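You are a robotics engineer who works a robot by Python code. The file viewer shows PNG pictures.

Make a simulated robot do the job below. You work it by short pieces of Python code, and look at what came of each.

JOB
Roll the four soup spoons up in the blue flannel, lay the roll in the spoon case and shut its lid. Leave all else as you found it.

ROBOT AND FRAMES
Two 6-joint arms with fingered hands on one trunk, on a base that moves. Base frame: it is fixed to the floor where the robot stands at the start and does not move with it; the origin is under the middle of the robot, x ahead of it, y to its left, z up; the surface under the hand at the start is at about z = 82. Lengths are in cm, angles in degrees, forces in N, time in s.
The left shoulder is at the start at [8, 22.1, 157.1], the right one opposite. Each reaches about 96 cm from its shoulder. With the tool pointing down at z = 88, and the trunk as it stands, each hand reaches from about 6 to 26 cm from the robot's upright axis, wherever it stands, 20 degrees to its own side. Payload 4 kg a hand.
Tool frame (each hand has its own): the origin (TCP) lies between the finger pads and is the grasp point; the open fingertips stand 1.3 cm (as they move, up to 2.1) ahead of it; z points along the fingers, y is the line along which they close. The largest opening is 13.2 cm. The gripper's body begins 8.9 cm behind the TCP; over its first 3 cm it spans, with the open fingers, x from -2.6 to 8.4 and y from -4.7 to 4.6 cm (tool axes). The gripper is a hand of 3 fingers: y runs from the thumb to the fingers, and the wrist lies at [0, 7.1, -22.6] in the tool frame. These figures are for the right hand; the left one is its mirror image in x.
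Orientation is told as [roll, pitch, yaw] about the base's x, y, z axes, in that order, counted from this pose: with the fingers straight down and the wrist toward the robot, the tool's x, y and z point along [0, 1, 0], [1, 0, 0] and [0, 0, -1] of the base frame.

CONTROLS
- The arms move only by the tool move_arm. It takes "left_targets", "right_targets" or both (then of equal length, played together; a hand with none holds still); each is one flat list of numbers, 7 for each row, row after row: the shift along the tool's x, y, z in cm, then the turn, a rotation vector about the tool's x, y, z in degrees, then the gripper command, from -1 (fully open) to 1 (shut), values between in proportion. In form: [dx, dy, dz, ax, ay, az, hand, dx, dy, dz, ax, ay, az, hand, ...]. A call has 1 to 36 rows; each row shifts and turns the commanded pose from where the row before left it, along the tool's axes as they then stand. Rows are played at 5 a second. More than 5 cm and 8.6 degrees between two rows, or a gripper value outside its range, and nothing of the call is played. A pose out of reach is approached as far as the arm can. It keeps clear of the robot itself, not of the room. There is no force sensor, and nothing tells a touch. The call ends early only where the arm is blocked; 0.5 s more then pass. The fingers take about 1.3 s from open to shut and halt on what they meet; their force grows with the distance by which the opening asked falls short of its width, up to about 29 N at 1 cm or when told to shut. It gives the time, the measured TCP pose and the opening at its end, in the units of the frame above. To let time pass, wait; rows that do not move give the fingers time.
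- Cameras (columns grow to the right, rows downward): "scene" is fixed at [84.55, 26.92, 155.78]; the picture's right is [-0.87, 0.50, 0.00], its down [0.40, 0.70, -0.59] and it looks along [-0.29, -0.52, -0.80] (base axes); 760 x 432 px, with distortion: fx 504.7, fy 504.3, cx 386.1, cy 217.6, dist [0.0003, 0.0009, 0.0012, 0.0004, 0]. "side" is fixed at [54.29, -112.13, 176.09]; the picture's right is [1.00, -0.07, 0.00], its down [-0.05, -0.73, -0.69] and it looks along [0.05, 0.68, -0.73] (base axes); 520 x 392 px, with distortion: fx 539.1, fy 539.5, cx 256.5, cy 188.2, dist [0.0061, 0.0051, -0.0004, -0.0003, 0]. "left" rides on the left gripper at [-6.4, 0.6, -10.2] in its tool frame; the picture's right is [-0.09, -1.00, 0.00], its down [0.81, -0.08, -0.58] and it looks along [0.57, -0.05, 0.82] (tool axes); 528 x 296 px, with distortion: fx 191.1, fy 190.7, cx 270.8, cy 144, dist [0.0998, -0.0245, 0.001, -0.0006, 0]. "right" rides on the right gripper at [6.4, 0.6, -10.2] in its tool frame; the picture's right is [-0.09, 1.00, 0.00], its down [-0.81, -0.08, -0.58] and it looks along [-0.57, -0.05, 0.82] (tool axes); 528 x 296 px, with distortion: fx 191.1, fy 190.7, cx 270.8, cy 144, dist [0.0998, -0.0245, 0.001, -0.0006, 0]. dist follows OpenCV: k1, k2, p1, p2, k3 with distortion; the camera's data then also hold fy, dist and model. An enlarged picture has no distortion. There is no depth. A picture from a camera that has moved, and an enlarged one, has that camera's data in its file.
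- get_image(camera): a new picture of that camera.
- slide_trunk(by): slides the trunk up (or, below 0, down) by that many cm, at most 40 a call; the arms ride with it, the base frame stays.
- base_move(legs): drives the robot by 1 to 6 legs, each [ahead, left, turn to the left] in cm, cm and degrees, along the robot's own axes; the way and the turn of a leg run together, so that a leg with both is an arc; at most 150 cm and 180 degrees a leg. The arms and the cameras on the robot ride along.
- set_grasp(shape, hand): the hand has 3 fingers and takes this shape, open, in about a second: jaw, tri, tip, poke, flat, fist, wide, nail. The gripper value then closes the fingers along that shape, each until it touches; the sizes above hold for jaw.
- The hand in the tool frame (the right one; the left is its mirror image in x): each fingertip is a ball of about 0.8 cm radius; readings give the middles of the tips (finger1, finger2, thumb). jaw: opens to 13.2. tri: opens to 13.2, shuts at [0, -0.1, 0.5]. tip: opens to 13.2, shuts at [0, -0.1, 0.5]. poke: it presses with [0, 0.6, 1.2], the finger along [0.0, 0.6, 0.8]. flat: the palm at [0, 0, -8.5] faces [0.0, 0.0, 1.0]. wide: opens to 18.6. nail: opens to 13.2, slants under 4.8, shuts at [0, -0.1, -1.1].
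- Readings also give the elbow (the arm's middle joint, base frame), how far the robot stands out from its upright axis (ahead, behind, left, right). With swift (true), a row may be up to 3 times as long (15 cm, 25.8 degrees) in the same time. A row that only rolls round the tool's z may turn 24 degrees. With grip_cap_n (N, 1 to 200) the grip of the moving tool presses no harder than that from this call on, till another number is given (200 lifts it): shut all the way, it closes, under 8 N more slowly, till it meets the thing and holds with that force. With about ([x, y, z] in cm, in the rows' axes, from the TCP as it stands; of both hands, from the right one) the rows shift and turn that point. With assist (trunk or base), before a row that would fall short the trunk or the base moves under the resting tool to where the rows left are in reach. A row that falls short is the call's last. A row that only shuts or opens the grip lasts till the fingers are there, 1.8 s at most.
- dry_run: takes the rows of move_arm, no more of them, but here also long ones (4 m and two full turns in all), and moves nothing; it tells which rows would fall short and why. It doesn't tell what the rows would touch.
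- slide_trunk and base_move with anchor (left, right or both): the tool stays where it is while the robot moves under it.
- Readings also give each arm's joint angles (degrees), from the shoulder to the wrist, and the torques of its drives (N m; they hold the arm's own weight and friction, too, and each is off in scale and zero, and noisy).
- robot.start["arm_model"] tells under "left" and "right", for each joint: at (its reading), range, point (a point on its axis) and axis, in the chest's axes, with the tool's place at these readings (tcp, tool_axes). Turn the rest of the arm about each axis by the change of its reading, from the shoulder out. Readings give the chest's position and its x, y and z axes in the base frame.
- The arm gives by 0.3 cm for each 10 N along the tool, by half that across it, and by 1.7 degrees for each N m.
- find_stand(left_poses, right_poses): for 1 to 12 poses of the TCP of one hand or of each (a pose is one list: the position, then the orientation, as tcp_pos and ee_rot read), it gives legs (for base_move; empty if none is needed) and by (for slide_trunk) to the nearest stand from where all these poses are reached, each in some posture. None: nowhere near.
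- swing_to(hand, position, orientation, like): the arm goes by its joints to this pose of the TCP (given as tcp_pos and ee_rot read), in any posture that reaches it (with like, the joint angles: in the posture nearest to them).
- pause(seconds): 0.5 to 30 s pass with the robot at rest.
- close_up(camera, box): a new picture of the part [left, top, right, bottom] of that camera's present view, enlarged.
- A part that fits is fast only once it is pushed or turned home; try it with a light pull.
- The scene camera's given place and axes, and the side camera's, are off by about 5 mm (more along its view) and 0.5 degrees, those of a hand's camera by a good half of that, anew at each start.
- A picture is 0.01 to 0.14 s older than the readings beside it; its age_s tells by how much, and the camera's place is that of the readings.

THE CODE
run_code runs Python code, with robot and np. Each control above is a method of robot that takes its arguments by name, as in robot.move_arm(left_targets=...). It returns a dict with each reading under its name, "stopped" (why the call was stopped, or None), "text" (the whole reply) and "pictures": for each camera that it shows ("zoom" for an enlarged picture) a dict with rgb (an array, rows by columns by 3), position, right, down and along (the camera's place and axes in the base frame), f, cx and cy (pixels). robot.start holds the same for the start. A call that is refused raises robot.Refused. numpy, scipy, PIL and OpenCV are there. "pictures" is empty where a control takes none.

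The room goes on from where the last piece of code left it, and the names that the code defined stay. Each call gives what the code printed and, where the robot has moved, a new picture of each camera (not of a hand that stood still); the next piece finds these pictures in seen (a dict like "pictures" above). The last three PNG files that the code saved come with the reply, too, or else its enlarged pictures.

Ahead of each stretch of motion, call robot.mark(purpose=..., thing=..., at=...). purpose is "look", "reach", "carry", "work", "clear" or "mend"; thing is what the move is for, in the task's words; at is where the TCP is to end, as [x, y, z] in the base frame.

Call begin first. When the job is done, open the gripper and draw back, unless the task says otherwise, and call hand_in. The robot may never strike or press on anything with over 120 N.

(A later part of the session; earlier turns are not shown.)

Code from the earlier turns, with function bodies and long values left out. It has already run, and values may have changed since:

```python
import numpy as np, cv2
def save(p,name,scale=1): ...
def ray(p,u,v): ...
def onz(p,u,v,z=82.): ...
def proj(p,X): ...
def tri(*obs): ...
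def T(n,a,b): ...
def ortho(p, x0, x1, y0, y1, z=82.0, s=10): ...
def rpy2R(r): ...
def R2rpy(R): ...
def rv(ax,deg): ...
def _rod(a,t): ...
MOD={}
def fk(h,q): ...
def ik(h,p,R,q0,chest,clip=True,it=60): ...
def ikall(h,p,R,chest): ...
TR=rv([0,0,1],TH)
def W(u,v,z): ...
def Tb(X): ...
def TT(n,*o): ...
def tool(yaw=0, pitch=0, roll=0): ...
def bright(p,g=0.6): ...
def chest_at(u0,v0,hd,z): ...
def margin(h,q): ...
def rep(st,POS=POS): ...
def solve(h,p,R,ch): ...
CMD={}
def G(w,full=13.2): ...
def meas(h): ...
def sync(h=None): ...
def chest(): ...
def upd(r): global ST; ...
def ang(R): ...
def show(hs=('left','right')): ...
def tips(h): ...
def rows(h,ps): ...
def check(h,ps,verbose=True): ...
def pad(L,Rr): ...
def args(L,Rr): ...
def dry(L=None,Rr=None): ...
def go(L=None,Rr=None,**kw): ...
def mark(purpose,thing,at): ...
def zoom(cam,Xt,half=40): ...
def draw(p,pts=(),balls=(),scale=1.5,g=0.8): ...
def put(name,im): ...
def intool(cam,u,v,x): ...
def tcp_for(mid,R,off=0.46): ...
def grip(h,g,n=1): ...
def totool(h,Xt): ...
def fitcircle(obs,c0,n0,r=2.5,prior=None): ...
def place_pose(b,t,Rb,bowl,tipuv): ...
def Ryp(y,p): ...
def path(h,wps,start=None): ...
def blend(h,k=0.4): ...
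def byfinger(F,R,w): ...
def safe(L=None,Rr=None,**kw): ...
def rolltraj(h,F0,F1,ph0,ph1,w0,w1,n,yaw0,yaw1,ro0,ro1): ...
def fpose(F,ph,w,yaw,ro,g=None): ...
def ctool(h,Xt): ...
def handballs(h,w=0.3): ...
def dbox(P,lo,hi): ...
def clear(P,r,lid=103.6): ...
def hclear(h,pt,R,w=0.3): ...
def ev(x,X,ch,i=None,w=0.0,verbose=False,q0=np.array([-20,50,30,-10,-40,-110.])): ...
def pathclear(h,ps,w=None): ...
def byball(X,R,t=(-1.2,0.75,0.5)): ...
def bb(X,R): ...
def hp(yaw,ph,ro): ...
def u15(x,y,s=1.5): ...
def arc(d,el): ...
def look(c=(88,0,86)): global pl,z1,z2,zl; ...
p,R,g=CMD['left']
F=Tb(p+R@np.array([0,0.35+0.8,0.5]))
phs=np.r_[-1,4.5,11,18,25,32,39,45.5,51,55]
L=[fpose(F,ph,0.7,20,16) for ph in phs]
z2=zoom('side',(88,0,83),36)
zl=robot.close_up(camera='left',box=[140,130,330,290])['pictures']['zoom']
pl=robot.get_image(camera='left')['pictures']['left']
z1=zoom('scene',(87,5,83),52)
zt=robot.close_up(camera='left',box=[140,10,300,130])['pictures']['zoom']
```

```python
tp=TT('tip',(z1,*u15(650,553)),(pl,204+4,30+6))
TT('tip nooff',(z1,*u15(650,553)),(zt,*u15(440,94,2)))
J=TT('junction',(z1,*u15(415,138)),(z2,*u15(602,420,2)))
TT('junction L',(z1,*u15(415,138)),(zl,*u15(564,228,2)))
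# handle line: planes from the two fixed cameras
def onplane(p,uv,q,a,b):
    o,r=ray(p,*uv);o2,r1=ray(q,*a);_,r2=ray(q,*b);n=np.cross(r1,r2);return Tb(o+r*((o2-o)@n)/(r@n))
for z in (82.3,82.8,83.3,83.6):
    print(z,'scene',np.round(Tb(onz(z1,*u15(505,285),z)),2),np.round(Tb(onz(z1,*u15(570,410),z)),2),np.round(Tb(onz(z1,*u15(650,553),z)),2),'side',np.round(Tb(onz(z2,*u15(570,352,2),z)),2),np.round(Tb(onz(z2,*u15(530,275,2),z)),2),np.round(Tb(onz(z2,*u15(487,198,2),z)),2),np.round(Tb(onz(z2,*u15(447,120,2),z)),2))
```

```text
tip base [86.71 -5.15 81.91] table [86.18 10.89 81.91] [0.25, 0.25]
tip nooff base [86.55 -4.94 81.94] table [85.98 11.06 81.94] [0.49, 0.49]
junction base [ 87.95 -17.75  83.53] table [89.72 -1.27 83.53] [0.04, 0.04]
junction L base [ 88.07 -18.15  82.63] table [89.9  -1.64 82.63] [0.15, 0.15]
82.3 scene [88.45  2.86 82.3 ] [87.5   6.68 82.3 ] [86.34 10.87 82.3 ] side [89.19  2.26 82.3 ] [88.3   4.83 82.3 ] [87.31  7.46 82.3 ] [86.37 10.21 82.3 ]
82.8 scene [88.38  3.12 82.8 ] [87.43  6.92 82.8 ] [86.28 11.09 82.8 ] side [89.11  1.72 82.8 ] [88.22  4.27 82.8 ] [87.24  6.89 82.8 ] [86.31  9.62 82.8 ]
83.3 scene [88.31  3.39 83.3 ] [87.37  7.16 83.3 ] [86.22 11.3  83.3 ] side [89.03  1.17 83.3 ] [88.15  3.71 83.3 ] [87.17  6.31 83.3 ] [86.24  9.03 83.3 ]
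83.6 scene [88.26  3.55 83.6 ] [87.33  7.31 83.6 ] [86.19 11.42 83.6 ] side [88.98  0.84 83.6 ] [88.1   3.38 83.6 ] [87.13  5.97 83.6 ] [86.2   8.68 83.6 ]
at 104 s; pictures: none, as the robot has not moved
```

```python
Rg=hp(15.6,0,-3)
pg=tcp_for((88.7,2.2,83.4),Rg)
L=path('left',[(5,(88.0,3.3,88.0),hp(18,22,5),G(2.4)),(3,pg+[0,0,2.3],hp(16,2,-2),None),(3,pg,Rg,None)])
pathclear('left',L,2.4)
mark('mend','fourth soup spoon',pg)
r=safe(L)
look((88.7,2,84));print(tips('left'))
```

```text
left {'wall': 2.6, 'case': 10.9, 'lid': 14.6, 'ring': 5.0, 'table': 0.4}
left 11 rows; max step 0.9 cm 7.1 deg ik err 0.02 margins [85 80 60 79 52 24] end q [ -12   34   62  -17  -60 -148]
["left joints allow a turn about the tool's z of: [20.0, -70.0]"]
left tab [88.4   1.94 83.84] err [-0.29 -0.28 -0.02] 0.5deg w 2.26 q [ -12   33   64  -18  -61 -148] tips [[-1.17, 1.99, 0.55], [1.2, 1.93, 0.44], [0.07, -2.11, 0.47]]
t 107.1
[[86.18  2.51 83.23]
 [86.87  0.25 83.45]
 [90.46  2.43 83.38]]
at 107 s; pictures: scene, left, side, a.png, b.png, c.png
```

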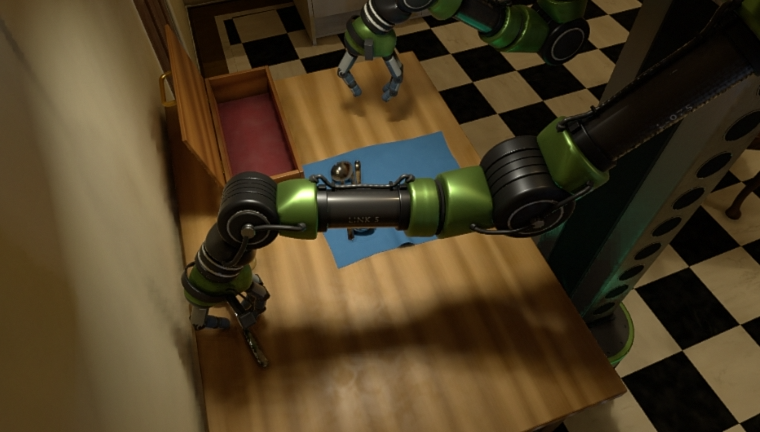

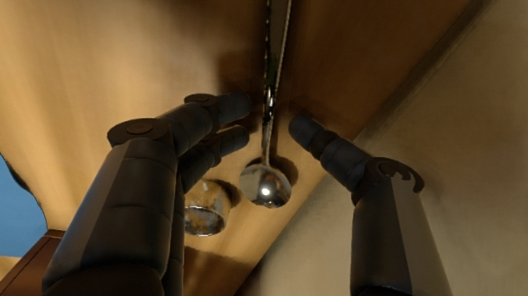

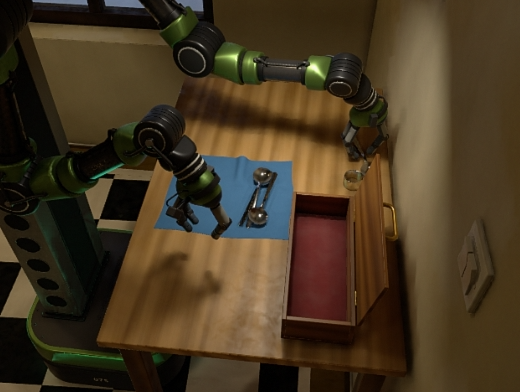

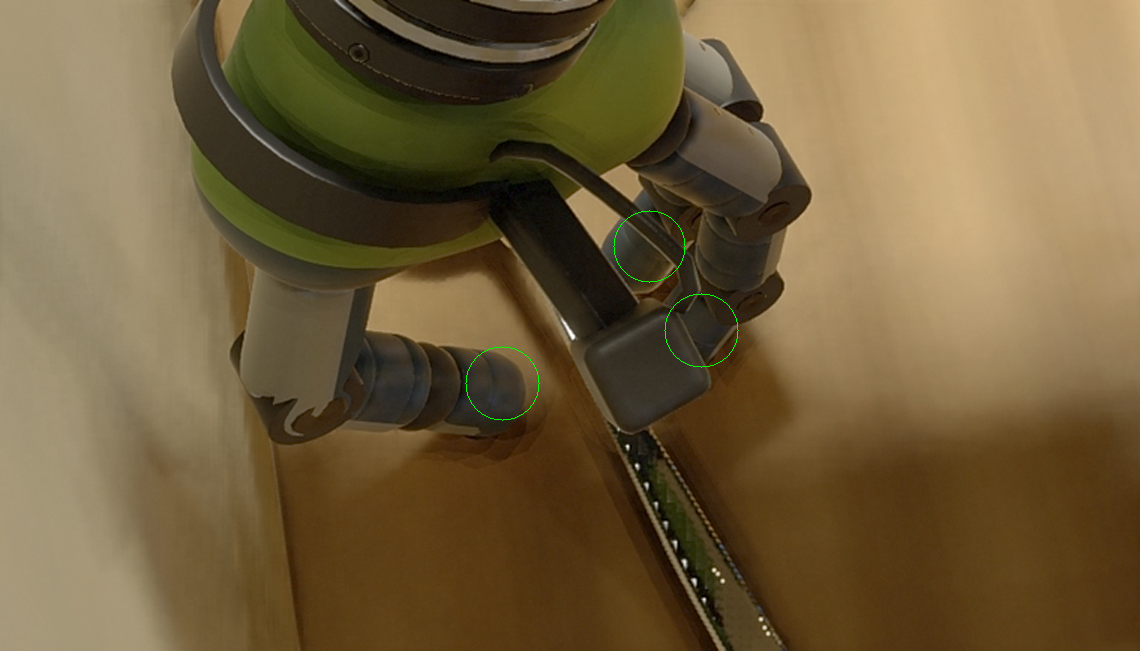

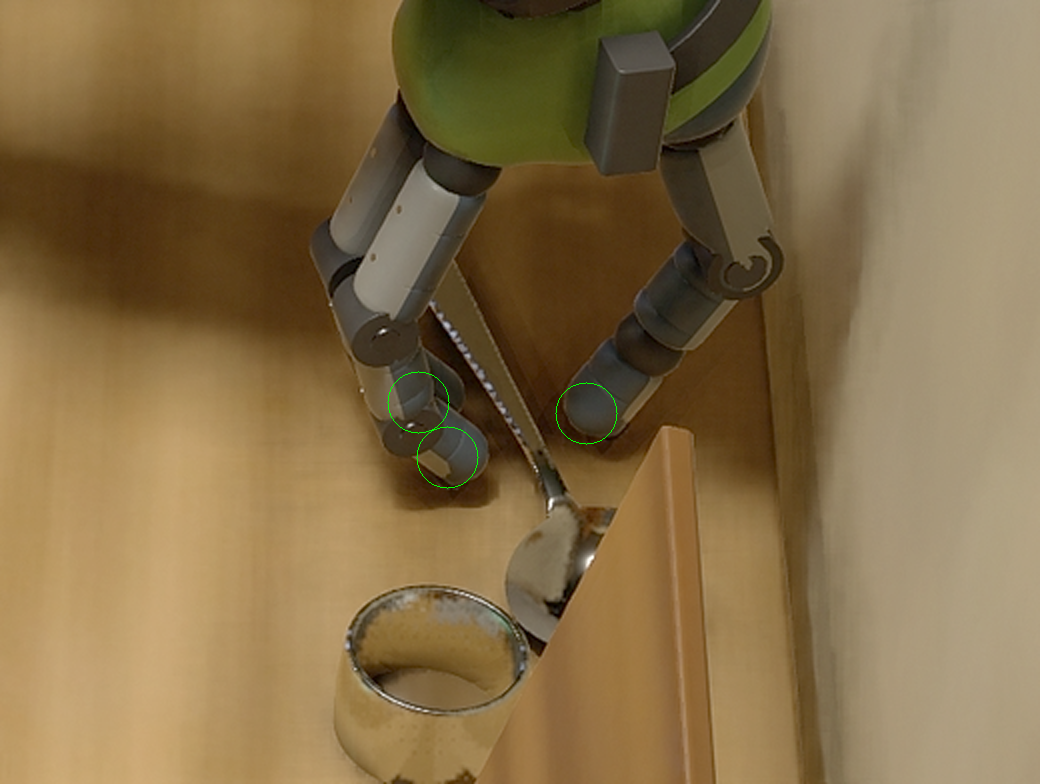

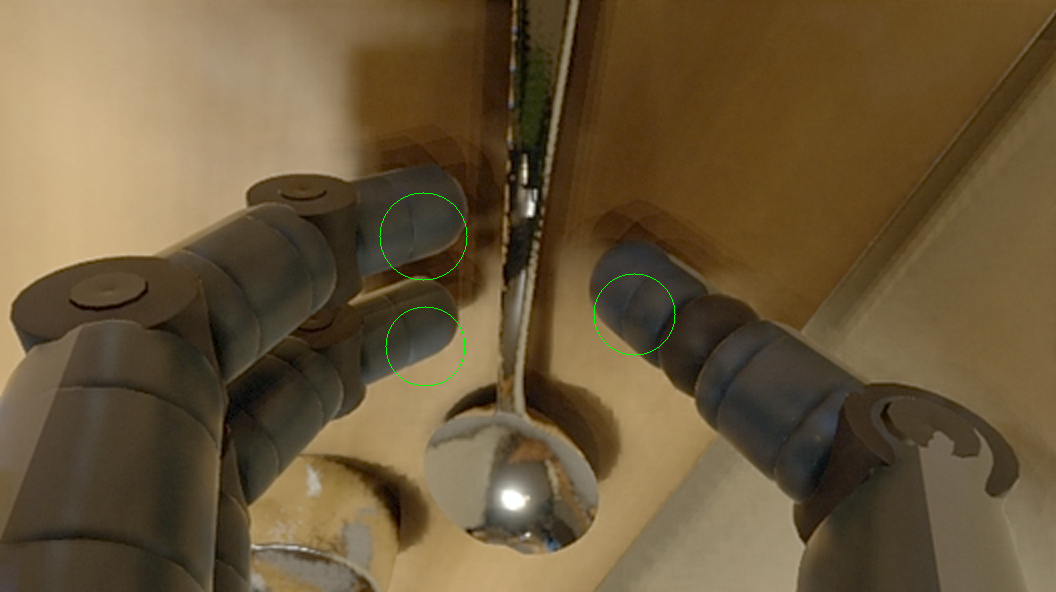

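```python
a=np.array([89.72,-1.27]);d=np.array([-0.27,0.963]);nn=np.array([d[1],-d[0],0])
def onhandle(p,x,y,s=2):
    o,r=ray(p,*u15(x,y,s));o=Tb(o);r=Tb(r);X=o+r*((np.r_[a,0]-o)@nn)/(r@nn);return round((X[:2]-a)@d,1),round(X[2],2)
print([onhandle(zt,*q) for q in [(445,100),(458,160),(477,250),(497,330),(517,408)]])
zp=zoom('scene',(64,-15,83),52);zq=zoom('side',(64,-15,83),42)
put('a.png',draw(zp,g=0.7));put('b.png',draw(zq,scale=2,g=0.7,pts=[(64.7,-21.5,83.3),(63,-9,83.8)]))
```

```text
[(np.float64(13.3), np.float64(81.16)), (np.float64(12.5), np.float64(81.19)), (np.float64(11.3), np.float64(81.23)), (np.float64(10.1), np.float64(81.34)), (np.float64(8.9), np.float64(81.46))]
at 107 s; pictures: a.png, b.png
```

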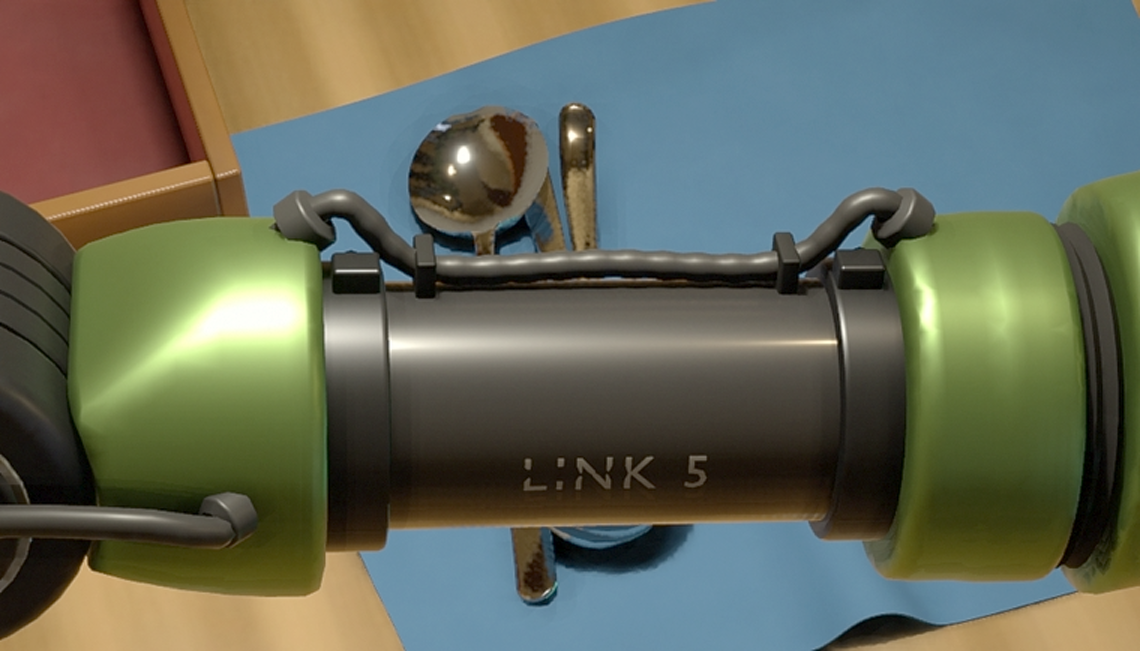

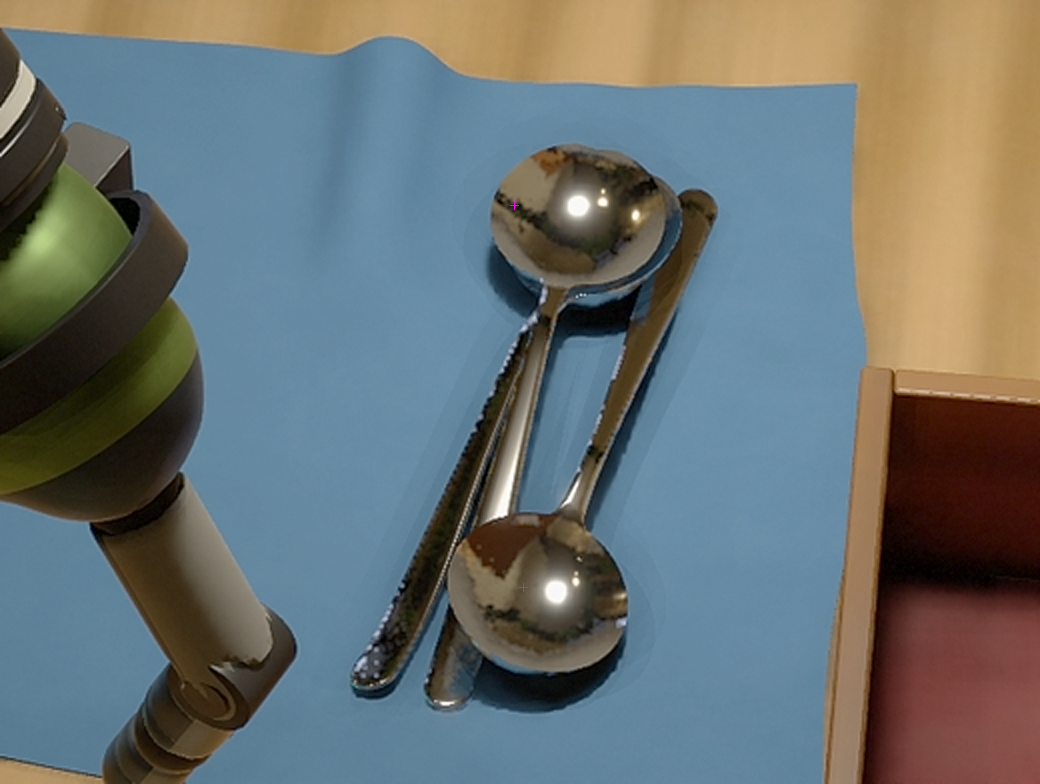

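```python
Bb=TT('B bowl',(zp,*u15(478,169)),(zq,*u15(538,591,2)))
TT('B tip',(zp,*u15(537,600)),(zq,*u15(700,192,2)))
TT('C tip',(zp,*u15(576,105)),(zq,*u15(370,692,2)))
for z in (83.4,83.8,84.2): print(z,Tb(onz(zq,*u15(578,215,2),z)),Tb(onz(zq,*u15(553,290,2),z)),Tb(onz(zq,*u15(572,512,2),z)))
print([np.round(Tb(onz(zq,*u15(*q,2),82.1)),1) for q in [(856,85),(852,250),(865,340),(640,86),(470,76),(200,38)]])
```

```text
B bowl base [ 59.95 -33.3   83.44] table [ 65.05 -21.7   83.44] [0.04, 0.04]
B tip base [ 65.35 -18.89  82.38] table [67.71 -6.55 82.38] [0.05, 0.05]
C tip base [ 55.69 -35.18  82.24] table [ 61.21 -24.33  82.24] [0.11, 0.11]
83.4 [64.65 -8.78 83.4 ] [ 64.31 -11.55  83.4 ] [ 65.63 -19.04  83.4 ]
83.8 [64.69 -9.17 83.8 ] [ 64.35 -11.93  83.8 ] [ 65.66 -19.39  83.8 ]
84.2 [64.73 -9.57 84.2 ] [ 64.39 -12.31  84.2 ] [ 65.7  -19.74  84.2 ]
[array([71.5, -1.7, 82.1]), array([71.8, -7.9, 82.1]), array([ 72.4, -11.1,  82.1]), array([65.6, -2.4, 82.1]), array([61. , -2.6, 82.1]), array([53.5, -1.9, 82.1])]
at 107 s; pictures: none, as the robot has not moved
```

```python
Rp=hp(-1.5,0,3)
ph_=tcp_for((65.2,-15.3,86.0),Rp)
Lc=grip('left',1.0,1)
L=Lc+path('left',[(3,pg+[-0.3,0.3,2.0],hp(15,0,-3),None),(3,(81.5,2.6,87.0),hp(10,0,-2),None),(4,(70.0,-5.5,87.4),hp(3,0,0),None),(5,ph_,Rp,None)],start=Lc[-1])
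pathclear('left',L,0.7)
mark('carry','fourth soup spoon',ph_)
r=safe(L,grip_cap_n=8)
look((65,-15,84));print(tips('left'))
```

```text
left {'wall': 2.8, 'case': 3.4, 'lid': 15.2, 'ring': 5.1, 'table': 0.4}
left 16 rows; max step 4.1 cm 1.8 deg ik err 0.02 margins [ 66  77  43 138  33  15] end q [ -41   13   99  -26  -82 -145]
["left joints allow a turn about the tool's z of: [20.0, -60.0]"]
left tab [ 65.07 -15.64  86.49] err [-0.13 -0.31  0.03] 0.2deg w 0.01 q [ -41   13  100  -27  -82 -145] tips [[-1.21, 0.27, 0.41], [1.22, 0.38, 0.46], [-0.07, -0.62, 0.25]]
t 111.5
[[ 64.83 -14.4   86.15]
 [ 64.65 -16.82  85.96]
 [ 65.69 -15.57  86.24]]
at 112 s; pictures: scene, left, side, a.png, b.png, c.png
```

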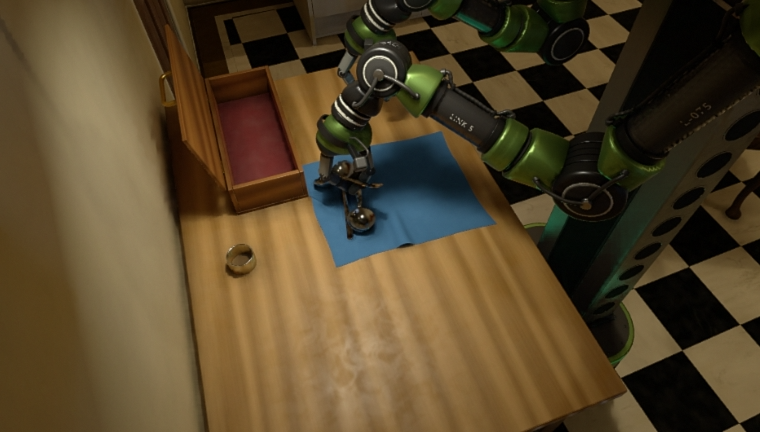

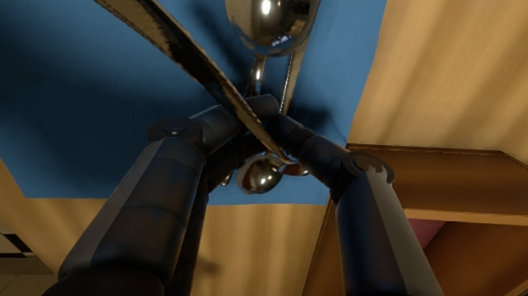

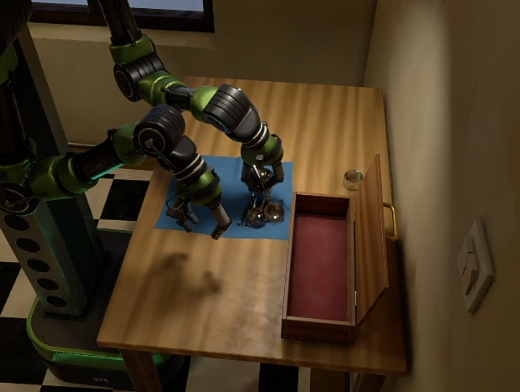

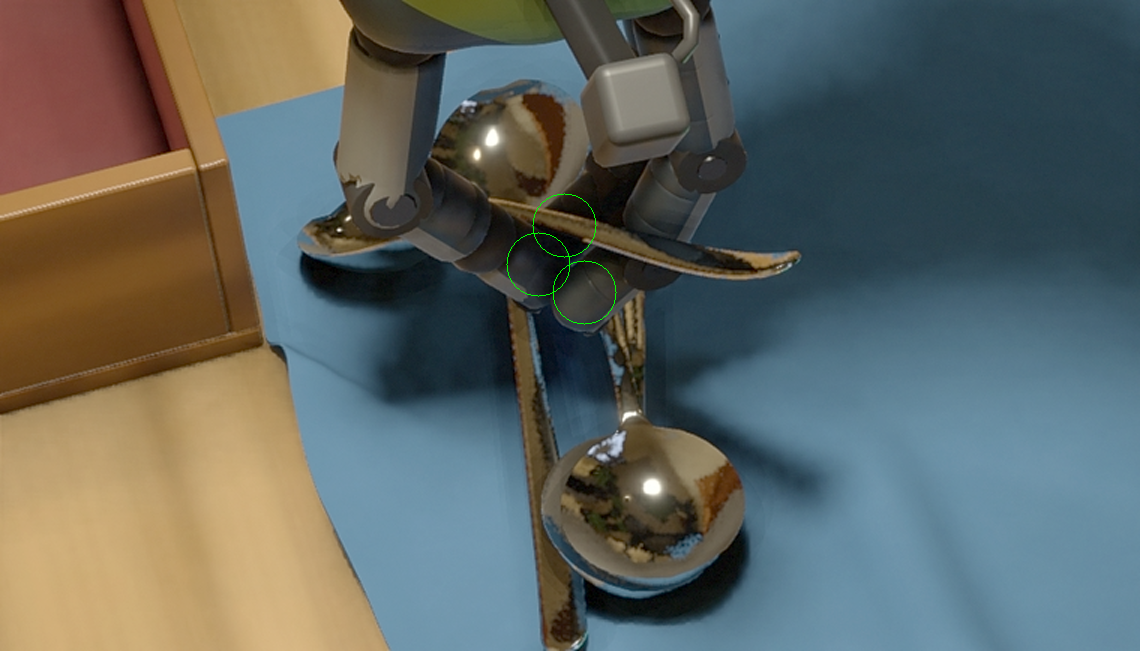

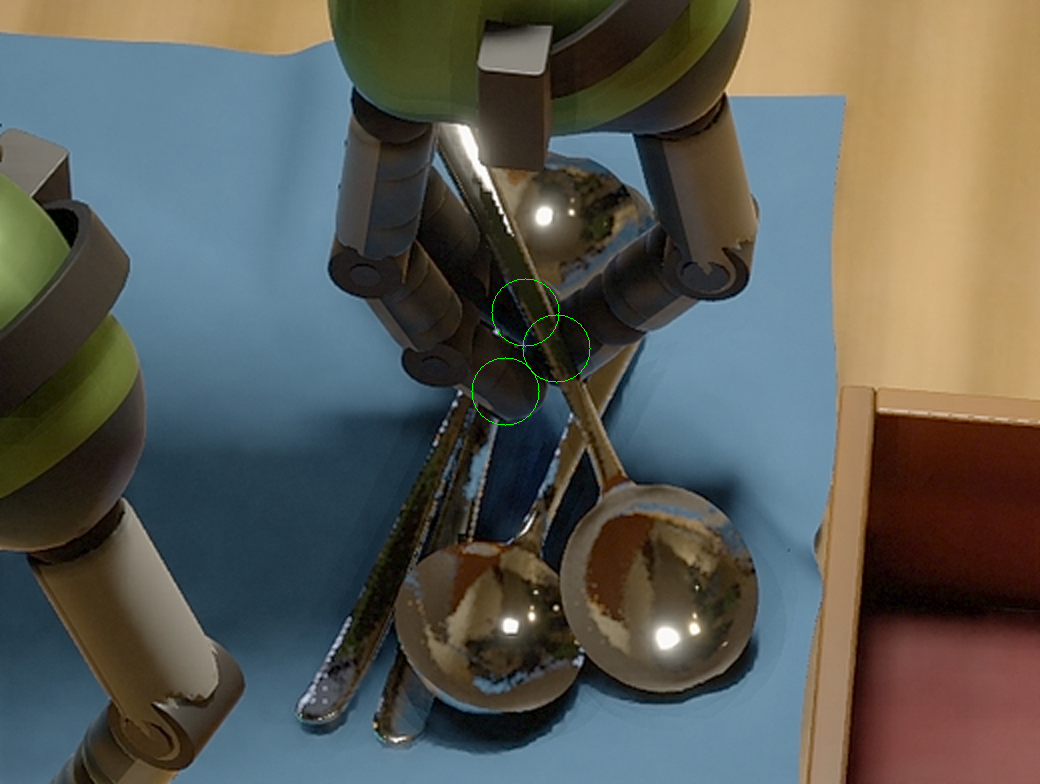

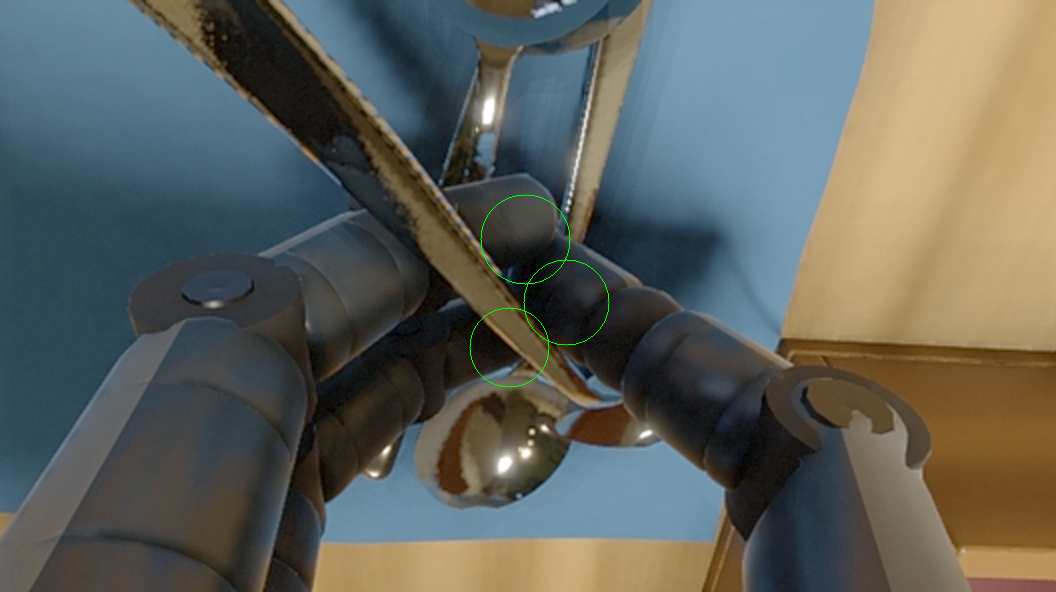

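```python
for z in (83.2,83.6): print(Tb(onz(z2,*u15(660,588,2),z)))
Rr_=hp(20,-4,6);pr=tcp_for((66.4,-13.8,84.95),Rr_)
L=path('left',[(5,pr,Rr_,None),(3,None,None,G(3.0)),(3,pr+[-0.6,0.8,4.5],hp(15,0,0),G(4.0))])
pathclear('left',L,3.0)
mark('carry','fourth soup spoon',pr)
r=safe(L)
look((65,-15,84));print(tips('left'))
```

```text
[ 68.64 -20.05  83.2 ]
[ 68.67 -20.4   83.6 ]
left {'wall': 23.7, 'case': 3.3, 'lid': 14.3, 'ring': 12.7, 'table': 2.0}
left 11 rows; max step 2.1 cm 4.5 deg ik err 0.00 margins [ 66  80  44 131  23  30] end q [ -39   15  103  -31  -91 -135]
["left joints allow a turn about the tool's z of: [40.0, -40.0]"]
left tab [ 65.71 -13.21  89.93] err [-0.14 -0.17  0.02] 0.2deg w 3.86 q [ -39   14  104  -32  -92 -134] tips [[-1.26, 2.81, 0.6], [1.24, 2.67, 0.6], [-0.01, -2.85, 0.39]]
t 115.3
[[ 62.67 -12.72  89.33]
 [ 63.46 -15.1   89.32]
 [ 68.46 -12.45  89.54]]
at 115 s; pictures: scene, left, side, a.png, b.png, c.png
```

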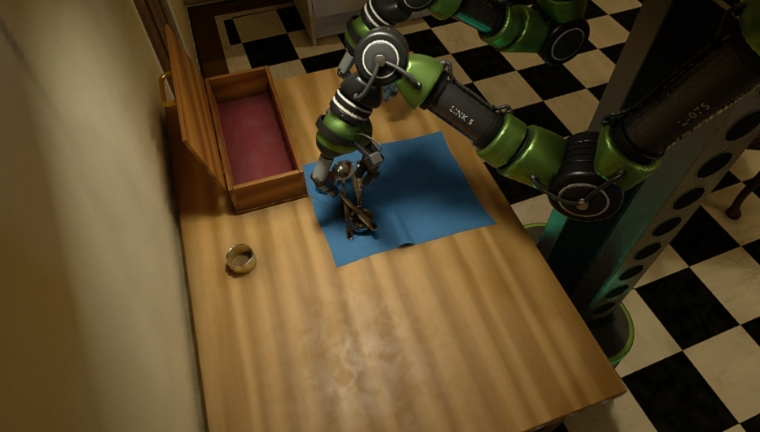

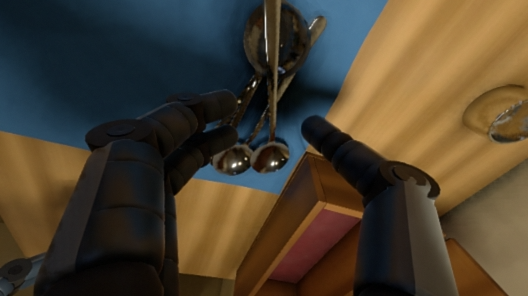

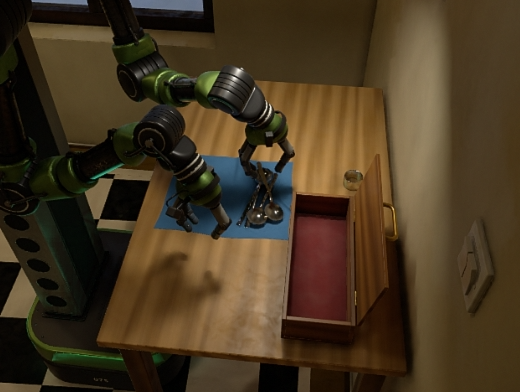

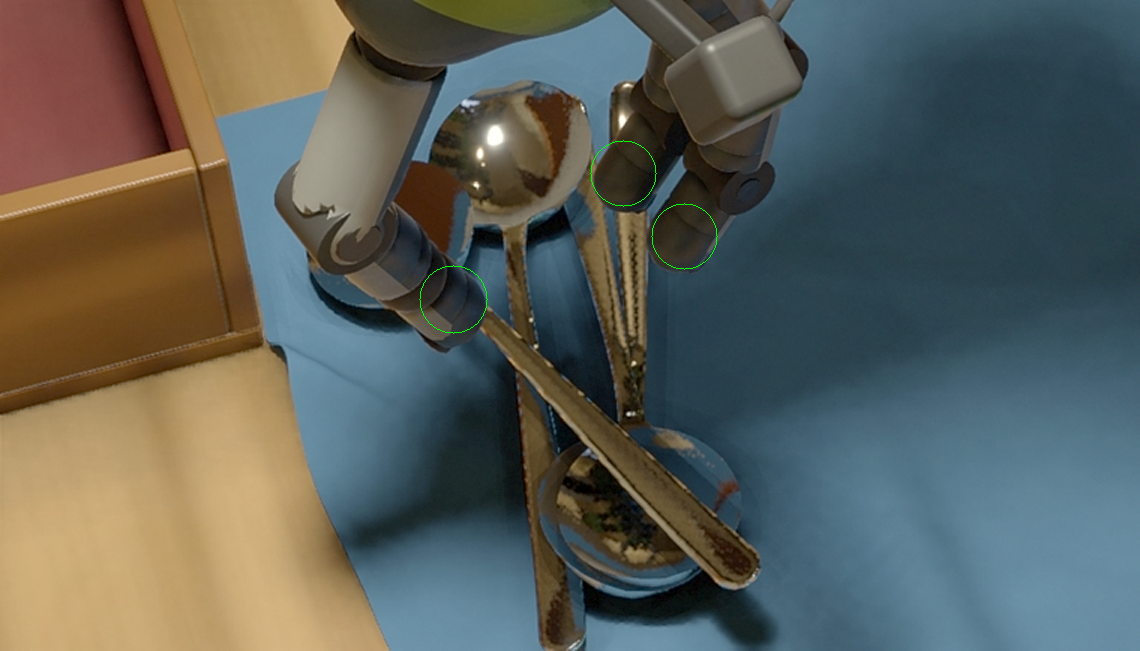

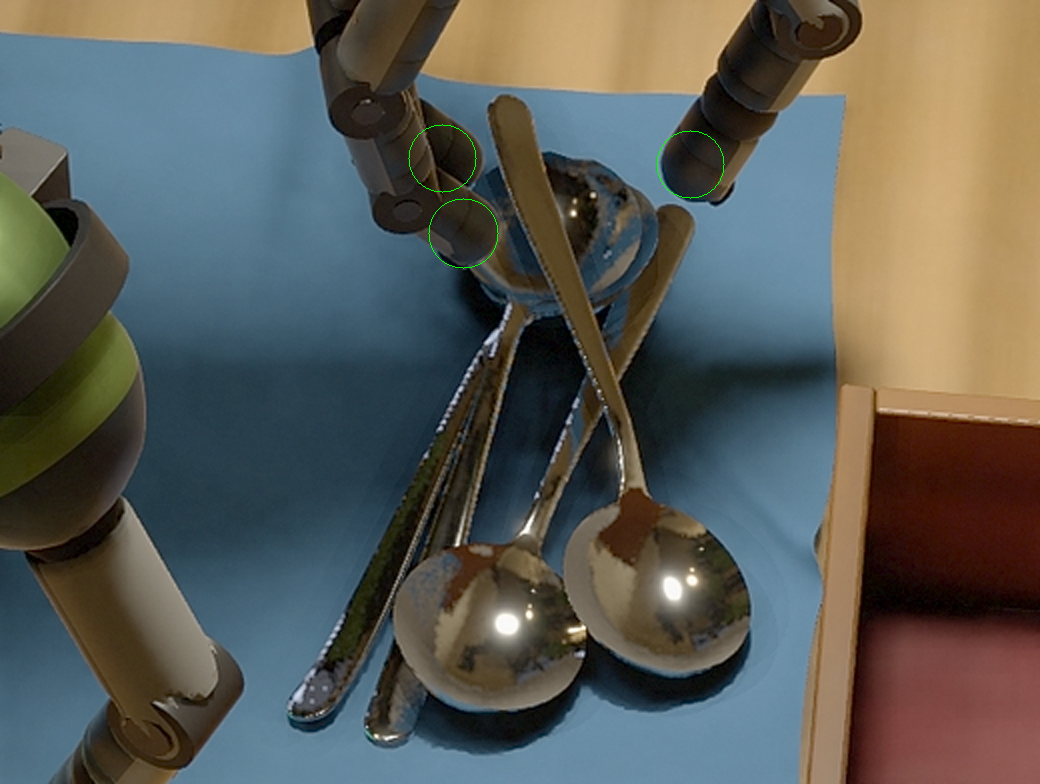

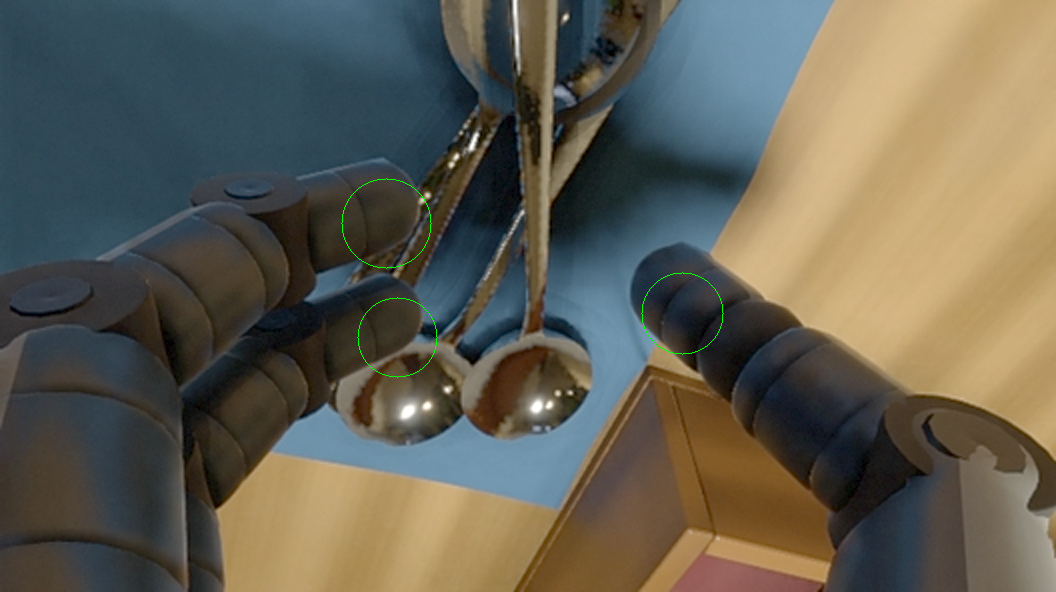

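```python
print(MOD['left']['rng'].T,MOD['right']['rng'].T)
print(Tb(chest()[0]))
PP=[]
for h,v,s in (('left',-8.5,1),('right',-21.5,-1)):
    for n,u,z,ph in (('cup',62,83.5,0),('far',66.5,83.3,0),('flap',56,86,40),('near',40,83.3,0),('nearup',43,93,0),('tail',63,85,-25),('roll',57,83.5,0),('up',62,95,0)):
        PP.append((h[0]+n,h,W(u,v,z),tool(180+s*5,-ph,-s*6)))
for st in [(15.9,-8.9,0,135),(15.9,-8.9,0,148),(8,-15,0,140),(8,-15,0,148)]: rep(st,PP)
```

```text
[[-107.  -66.    2. -164. -115. -172.]
 [ 107.  124.  147.  164.  115.  172.]] [[-107.  -66.    2. -164. -115. -172.]
 [ 107.  124.  147.  164.  115.  172.]]
[ 16.19  -8.85 135.11]
(15.9, -8.9, 0, 135)
  lcup     [ -33   -1  111  -20  -76 -141] err 0.0 marg 31
  lfar     [ -29    5  104  -18  -74 -144] err 0.0 marg 28
  lflap    [-60 -22 118 -75 -64 -93] err 0.0 marg 29
  lnear    [ -66  -24  132  -35  -88 -112] err 0.0 marg 15
  lnearup  [ -59  -15  143  -33 -101 -128] err 0.0 marg 4
  ltail    [ -25   15   96   -4  -96 -151] err 0.0 marg 19
  lroll    [ -38   -7  118  -22  -78 -137] err 0.0 marg 29
  lup      [ -33    7  123  -19  -94 -148] err 0.0 marg 21
  rcup     [ -14   -8  119   -8  -72 -159] err 0.0 marg 13
  rfar     [ -12   -1  112   -7  -71 -161] err 0.0 marg 11
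  rflap    [-36 -37 126 -74 -40 -93] err 0.0 marg 21
  rnear    [ -41  -43  140  -26  -67 -128] err 0.0 marg 7
  rnearup  [ -33  -33  153  -19  -85 -144] err 0.0 marg -6
  rtail    [ -10    9  103    0  -98 -165] err 0.0 marg 7
  rroll    [ -17  -16  125  -10  -71 -156] err 0.0 marg 16
  rup      [ -14    0  132   -8  -92 -162] err 0.0 marg 10
(15.9, -8.9, 0, 148)
  lcup     [ -33   -2   91  -23  -56 -133] err 0.0 marg 39
  lfar     [ -29    4   83  -21  -53 -136] err 0.0 marg 36
  lflap    [-60 -18  93 -86 -61 -69] err 0.0 marg 47
  lnear    [-66 -24 110 -38 -70 -98] err 0.0 marg 37
  lnearup  [ -59  -23  125  -33  -80 -114] err 0.0 marg 22
  ltail    [ -25   13   76   -4  -75 -149] err 0.0 marg 23
  lroll    [ -38   -8   97  -26  -58 -127] err 0.0 marg 45
  lup      [ -33   -1  109  -20  -73 -140] err 0.0 marg 32
  rcup     [ -14   -9   98  -10  -50 -155] err 0.0 marg 17
  rfar     [ -12   -3   91   -9  -50 -157] err 0.0 marg 15
  rflap    [-36 -31 101 -98 -38 -62] err 0.0 marg 35
  rnear    [ -41  -39  117  -32  -50 -117] err 0.0 marg 27
  rnearup  [ -33  -38  133  -22  -61 -135] err 0.0 marg 14
  rtail    [ -10    7   84    0  -76 -165] err 0.0 marg 7
  rroll    [ -17  -17  104  -12  -50 -151] err 0.0 marg 21
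  rup      [ -14   -9  117   -8  -69 -158] err 0.0 marg 14
(8, -15, 0, 140)
  lcup     [ -20    5   96  -12  -63 -152] err 0.0 marg 20
  lfar     [ -18   11   88  -11  -61 -153] err 0.0 marg 19
  lflap    [-37 -20 108 -75 -40 -91] err 0.0 marg 39
  lnear    [ -39  -25  124  -25  -67 -130] err 0.0 marg 23
  lnearup  [ -35  -18  135  -20  -83 -142] err 0.0 marg 12
  ltail    [ -15   22   77   -1  -84 -160] err 0.0 marg 12
  lroll    [ -22   -2  105  -14  -65 -149] err 0.0 marg 23
  lup      [ -20    9  111  -11  -82 -156] err 0.0 marg 16
  rcup     [ -20    5   96  -12  -63 -151] err 0.0 marg 21
  rfar     [ -18   11   88  -11  -61 -153] err 0.0 marg 19
  rflap    [-37 -20 108 -75 -40 -91] err 0.0 marg 39
  rnear    [ -40  -25  124  -25  -67 -130] err 0.0 marg 23
  rnearup  [ -35  -18  135  -20  -83 -142] err 0.0 marg 12
  rtail    [ -15   22   77   -1  -84 -160] err 0.0 marg 12
  rroll    [ -22   -2  104  -14  -65 -149] err 0.0 marg 23
  rup      [ -20    9  111  -11  -82 -155] err 0.0 marg 17
(8, -15, 0, 148)
  lcup     [ -20    5   83  -14  -50 -148] err 0.0 marg 24
  lfar     [ -18   12   73  -13  -48 -150] err 0.0 marg 22
  lflap    [-37 -17  92 -92 -38 -70] err 0.0 marg 49
  lnear    [ -39  -24  110  -28  -55 -123] err 0.0 marg 37
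  lnearup  [ -35  -21  124  -22  -69 -136] err 0.0 marg 23
  ltail    [ -15   23   62   -2  -70 -159] err 0.0 marg 13
  lroll    [ -22   -2   91  -16  -52 -145] err 0.0 marg 27
  lup      [ -20    5  101  -12  -69 -153] err 0.0 marg 19
  rcup     [ -20    5   83  -14  -50 -148] err 0.0 marg 24
  rfar     [ -18   12   73  -13  -48 -149] err 0.0 marg 23
  rflap    [-37 -17  92 -92 -38 -70] err 0.0 marg 49
  rnear    [ -40  -24  110  -28  -55 -123] err 0.0 marg 37
  rnearup  [ -35  -21  124  -22  -69 -136] err 0.0 marg 23
  rtail    [ -15   23   62   -1  -70 -159] err 0.0 marg 13
  rroll    [ -22   -2   91  -16  -52 -145] err 0.0 marg 27
  rup      [ -20    6  101  -12  -69 -153] err 0.0 marg 19
at 115 s; pictures: none, as the robot has not moved
```

```python
PP=[]
for h,v,s,vc in (('left',-8.0,1,-28.5),('right',-21.5,-1,-40.7)):
    for n,u,z,ph in (('far',66.5,83.3,0),('flap',56,86,40),('near',40,83.3,0),('nearup',43,93,0),('tail',63,85,-20),('roll',57,83.5,0),('up',62,95,0)):
        PP.append((h[0]+n,h,W(u,v,z),tool(180+s*6,-ph,-s*6)))
    PP.append((h[0]+'over',h,W(77,vc,95),tool(180+s*8,-5,-s*8)))
    PP.append((h[0]+'in',h,W(79,vc,85.5),tool(180+s*8,-5,-s*8)))
def worst(st,PP):
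    ch=chest_at(*st);o=[]
    for n,h,p,R in PP:
        q,e=solve(h,p,R,ch);m=margin(h,q);o.append((round(float(m.min()-50*(e>0.1))),n,int(m.argmin())))
    return sorted(o)[:5]
for st in [(14,v0,hd,z) for v0 in (-15,-20,-24,-28) for hd in (0,-8) for z in (143,)]: print(st,worst(st,PP))
```

```text
(14, -15, 0, 143) [(-5, 'rin', 5), (-4, 'rover', 5), (10, 'lnearup', 2), (11, 'rnearup', 2), (16, 'ltail', 5)]
(14, -15, -8, 143) [(-4, 'rin', 5), (-2, 'rover', 5), (7, 'lnearup', 2), (14, 'rnearup', 2), (15, 'ltail', 5)]
(14, -20, 0, 143) [(2, 'rin', 5), (3, 'rover', 5), (7, 'lnearup', 2), (10, 'ltail', 5), (13, 'lup', 5)]
(14, -20, -8, 143) [(4, 'rin', 5), (4, 'rover', 5), (5, 'lnearup', 2), (8, 'ltail', 5), (12, 'lup', 5)]
(14, -24, 0, 143) [(4, 'ltail', 5), (6, 'lnearup', 2), (7, 'lup', 5), (8, 'lfar', 5), (8, 'rin', 5)]
(14, -24, -8, 143) [(3, 'lnearup', 2), (3, 'ltail', 5), (6, 'lfar', 5), (6, 'lup', 5), (8, 'lroll', 5)]
(14, -28, 0, 143) [(-1, 'ltail', 5), (1, 'lfar', 5), (1, 'lroll', 5), (1, 'lup', 5), (2, 'lnearup', 5)]
(14, -28, -8, 143) [(-6, 'lnearup', 5), (-5, 'lnear', 5), (-3, 'lroll', 5), (-3, 'ltail', 5), (-2, 'lfar', 5)]
at 115 s; pictures: none, as the robot has not moved
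```

```python
def ctips(h,w=None):
    p,R,g=CMD[h];w=(1-g)*6.6 if w is None else w;s=1 if h=='right' else -1
    return np.array([Tb(p+R@np.array(t)) for t in ([1.2*s,w/2+.8,.5],[-1.2*s,w/2+.8,.5],[0,-w/2-.88,.4])])
print(ctips('right'),tips('right'))
za=zoom('scene',(55,-33,92),36);zb=zoom('side',(55,-33,92),33)
put('a.png',draw(za,balls=ctips('right'),g=0.6));put('b.png',draw(zb,balls=ctips('right'),scale=2,g=0.6))
sc=robot.get_image(camera='scene')['pictures']['scene'];sd=robot.get_image(camera='side')['pictures']['side']
def topview(p,u0=34,u1=78,v0=-34,v1=4,z=82.1,s=16,g=0.7):
    us=np.arange(u1,u0,-1/s);vs=np.arange(v1,v0,-1/s);UU,VV=np.meshgrid(us,vs,indexing='ij')
    X=np.stack([UU.ravel(),VV.ravel(),np.full(UU.size,z)],1)@TR.T
    uv=proj(p,X).reshape(*UU.shape,2).astype(np.float32)
    im=np.ascontiguousarray(cv2.remap(bright(p,g)['rgb'],uv[...,0],uv[...,1],cv2.INTER_CUBIC))
    for u in range(int(np.ceil(u0/5)*5),int(u1)+1,5):
        r=int((u1-u)*s);cv2.putText(im,str(u),(2,r+4),0,0.45,(255,255,0),1)
        for v in range(int(np.ceil(v0/5)*5),int(v1)+1,5): cv2.drawMarker(im,(int((v1-v)*s),r),(0,255,0),cv2.MARKER_CROSS,5,1)
    for v in range(int(np.ceil(v0/5)*5),int(v1)+1,5): cv2.putText(im,str(v),(int((v1-v)*s)-10,14),0,0.45,(255,255,0),1)
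    return im
def both(c=(56,-15,82),name='c.png',hs=85,hd=62,**kw):
    global wa,wb
    wa=zoom('scene',c,hs);wb=zoom('side',c,hd)
    put(name,np.hstack([topview(wa,**kw),topview(wb,**kw)]))
both()
```

```text
[[ 51.95 -33.06  90.5 ]
 [ 52.85 -30.84  90.5 ]
 [ 57.67 -34.08  90.6 ]] [[ 52.1  -33.24  90.88]
 [ 53.01 -30.94  90.84]
 [ 57.89 -34.18  90.97]]
at 115 s; pictures: a.png, b.png, c.png
```

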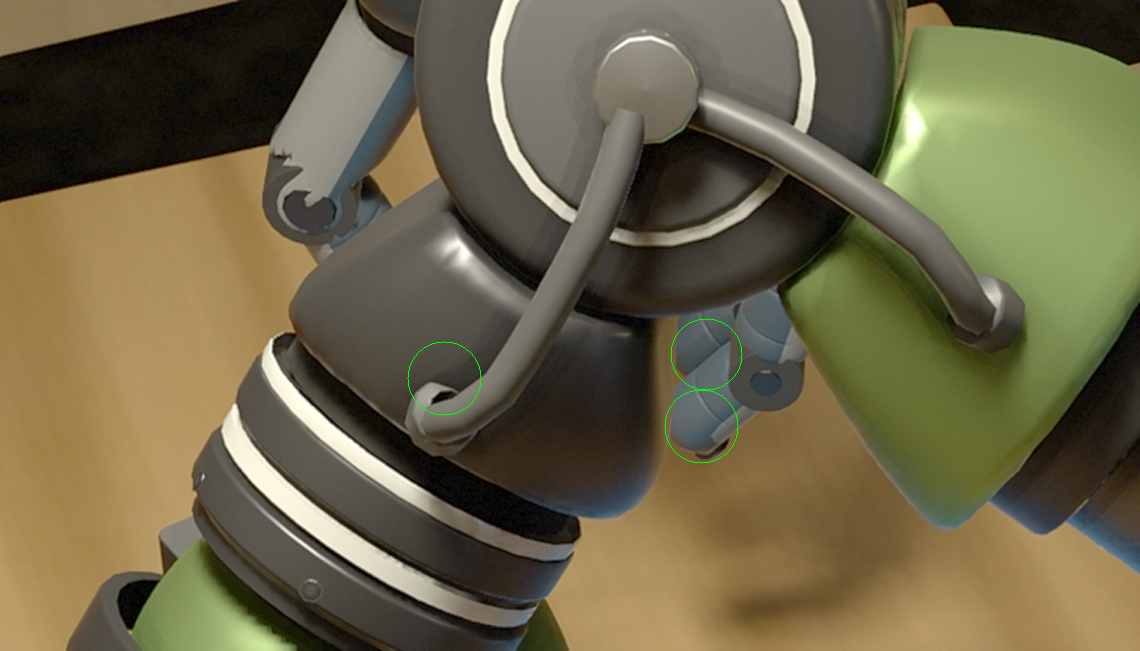

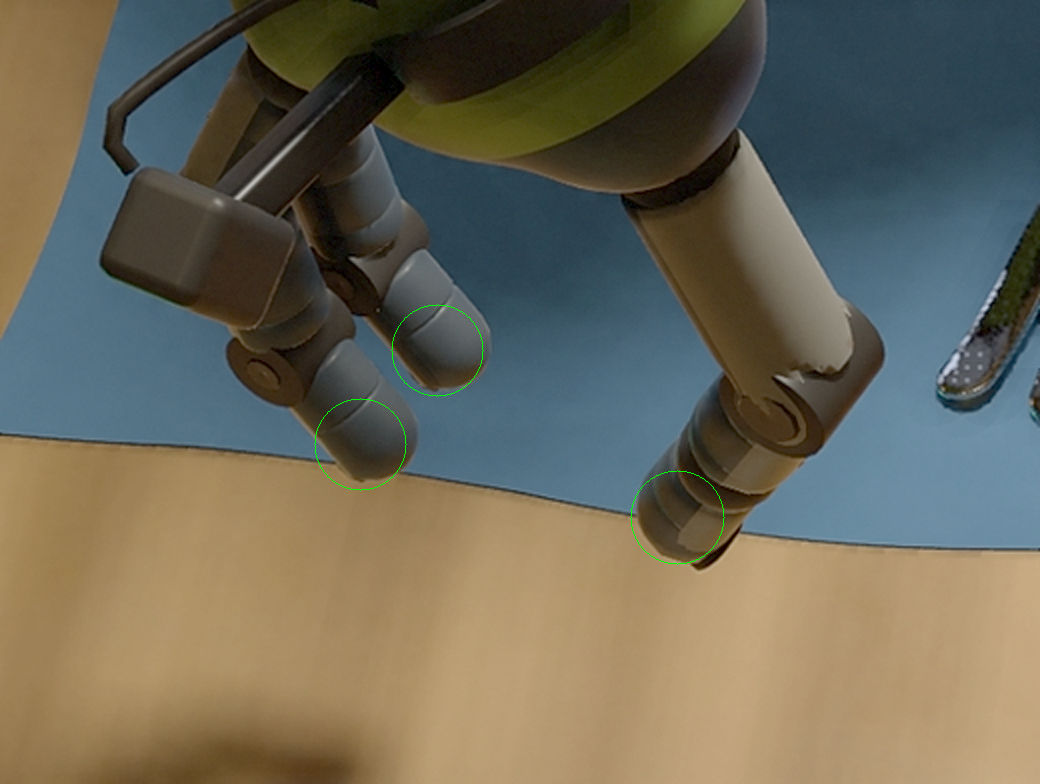

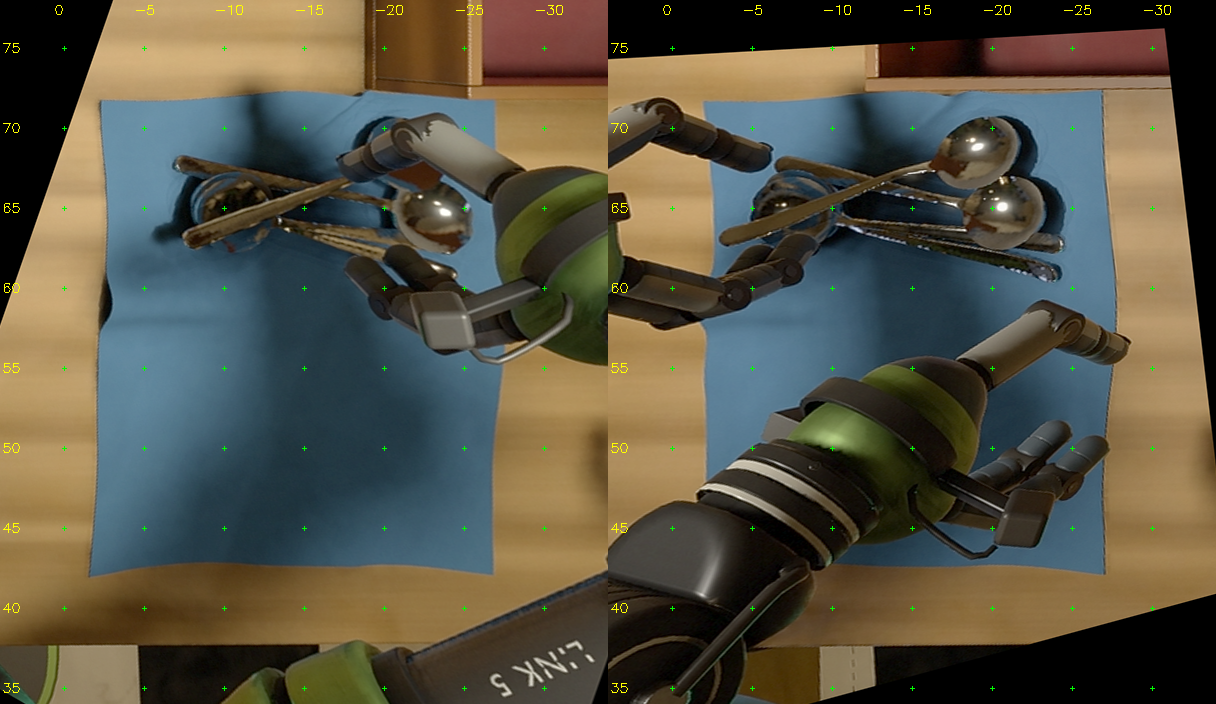

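```python
sync('right')
def HR(h,ph=0,lean=5,yaw=3):
    s=1 if h=='left' else -1;return hp(s*yaw,ph,-s*lean)
def wF(n,h,F,w,ph=0,lean=5,yaw=3,g=None):
    R=HR(h,ph,lean,yaw);return (n,byfinger(F,R,w),R,G(w) if g is None else g)
def wM(n,h,M,w=None,ph=0,lean=5,yaw=3,g=None):
    R=HR(h,ph,lean,yaw);return (n,tcp_for(M,R),R,G(w) if g is None else g)
def pairclear(L,Rr):
    m=99
    for (p,R,g),(p2,R2,g2) in zip(L,Rr):
        _,P,B=hclear('left',Tb(p),R,(1-g)*6.6);_,P2,B2=hclear('right',Tb(p2),R2,(1-g2)*6.6)
        m=min(m,(np.linalg.norm(P[:,None]-P2[None],axis=2)-B[:,3][:,None]-B2[:,3][None]).min())
    print('hands apart %.1f'%m)
def pre(L,Rr): pathclear('left',L);pathclear('right',Rr);pairclear(L,Rr)
d=3.8
L=path('left',[wF(6,'left',(59.8,-9.0,86.6),8.6),wF(4,'left',(59.8,-9.0,82.75),8.6),wF(1,'left',(59.7,-9.0,82.72),8.6),wF(5,'left',(59.8-d,-9.0,82.72),8.6)])
Rr=path('right',[wF(6,'right',(58.3,-22.6,86.2),11.5,28),wF(4,'right',(59.2,-21.2,82.75),11.5,30),wF(1,'right',(59.1,-21.2,82.72),11.5,30),wF(5,'right',(59.2-d,-21.2,82.72),11.5,30)])
pre(L,Rr);dry(L,Rr)
```

```text
left {'wall': 24.5, 'case': 7.0, 'lid': 16.0, 'ring': 11.8, 'table': -0.2}
right {'wall': 25.7, 'case': 1.2, 'lid': 14.4, 'ring': 18.6, 'table': -0.2}
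hands apart 6.0
left 16 rows; max step 1.3 cm 2.2 deg ik err 0.02 margins [ 69  65  36 135  25  25] end q [ -34   -1  111  -20  -75 -142]
right 16 rows; max step 2.8 cm 5.5 deg ik err 0.02 margins [ 83  40   8 126  35  11] end q [ -24  -26  127  -38  -39 -134]
every row is in reach
left fingertips at the last pose, as now bent (base frame): [[55.6, -18.4, 82.5], [55.4, -20.8, 82.7], [61.1, -20.3, 82.8]]
right fingertips at the last pose, as now bent (base frame): [[53.4, -33.1, 84.3], [54.0, -30.7, 84.6], [58.4, -33.3, 87.4]]
at 115 s; pictures: scene, side
```

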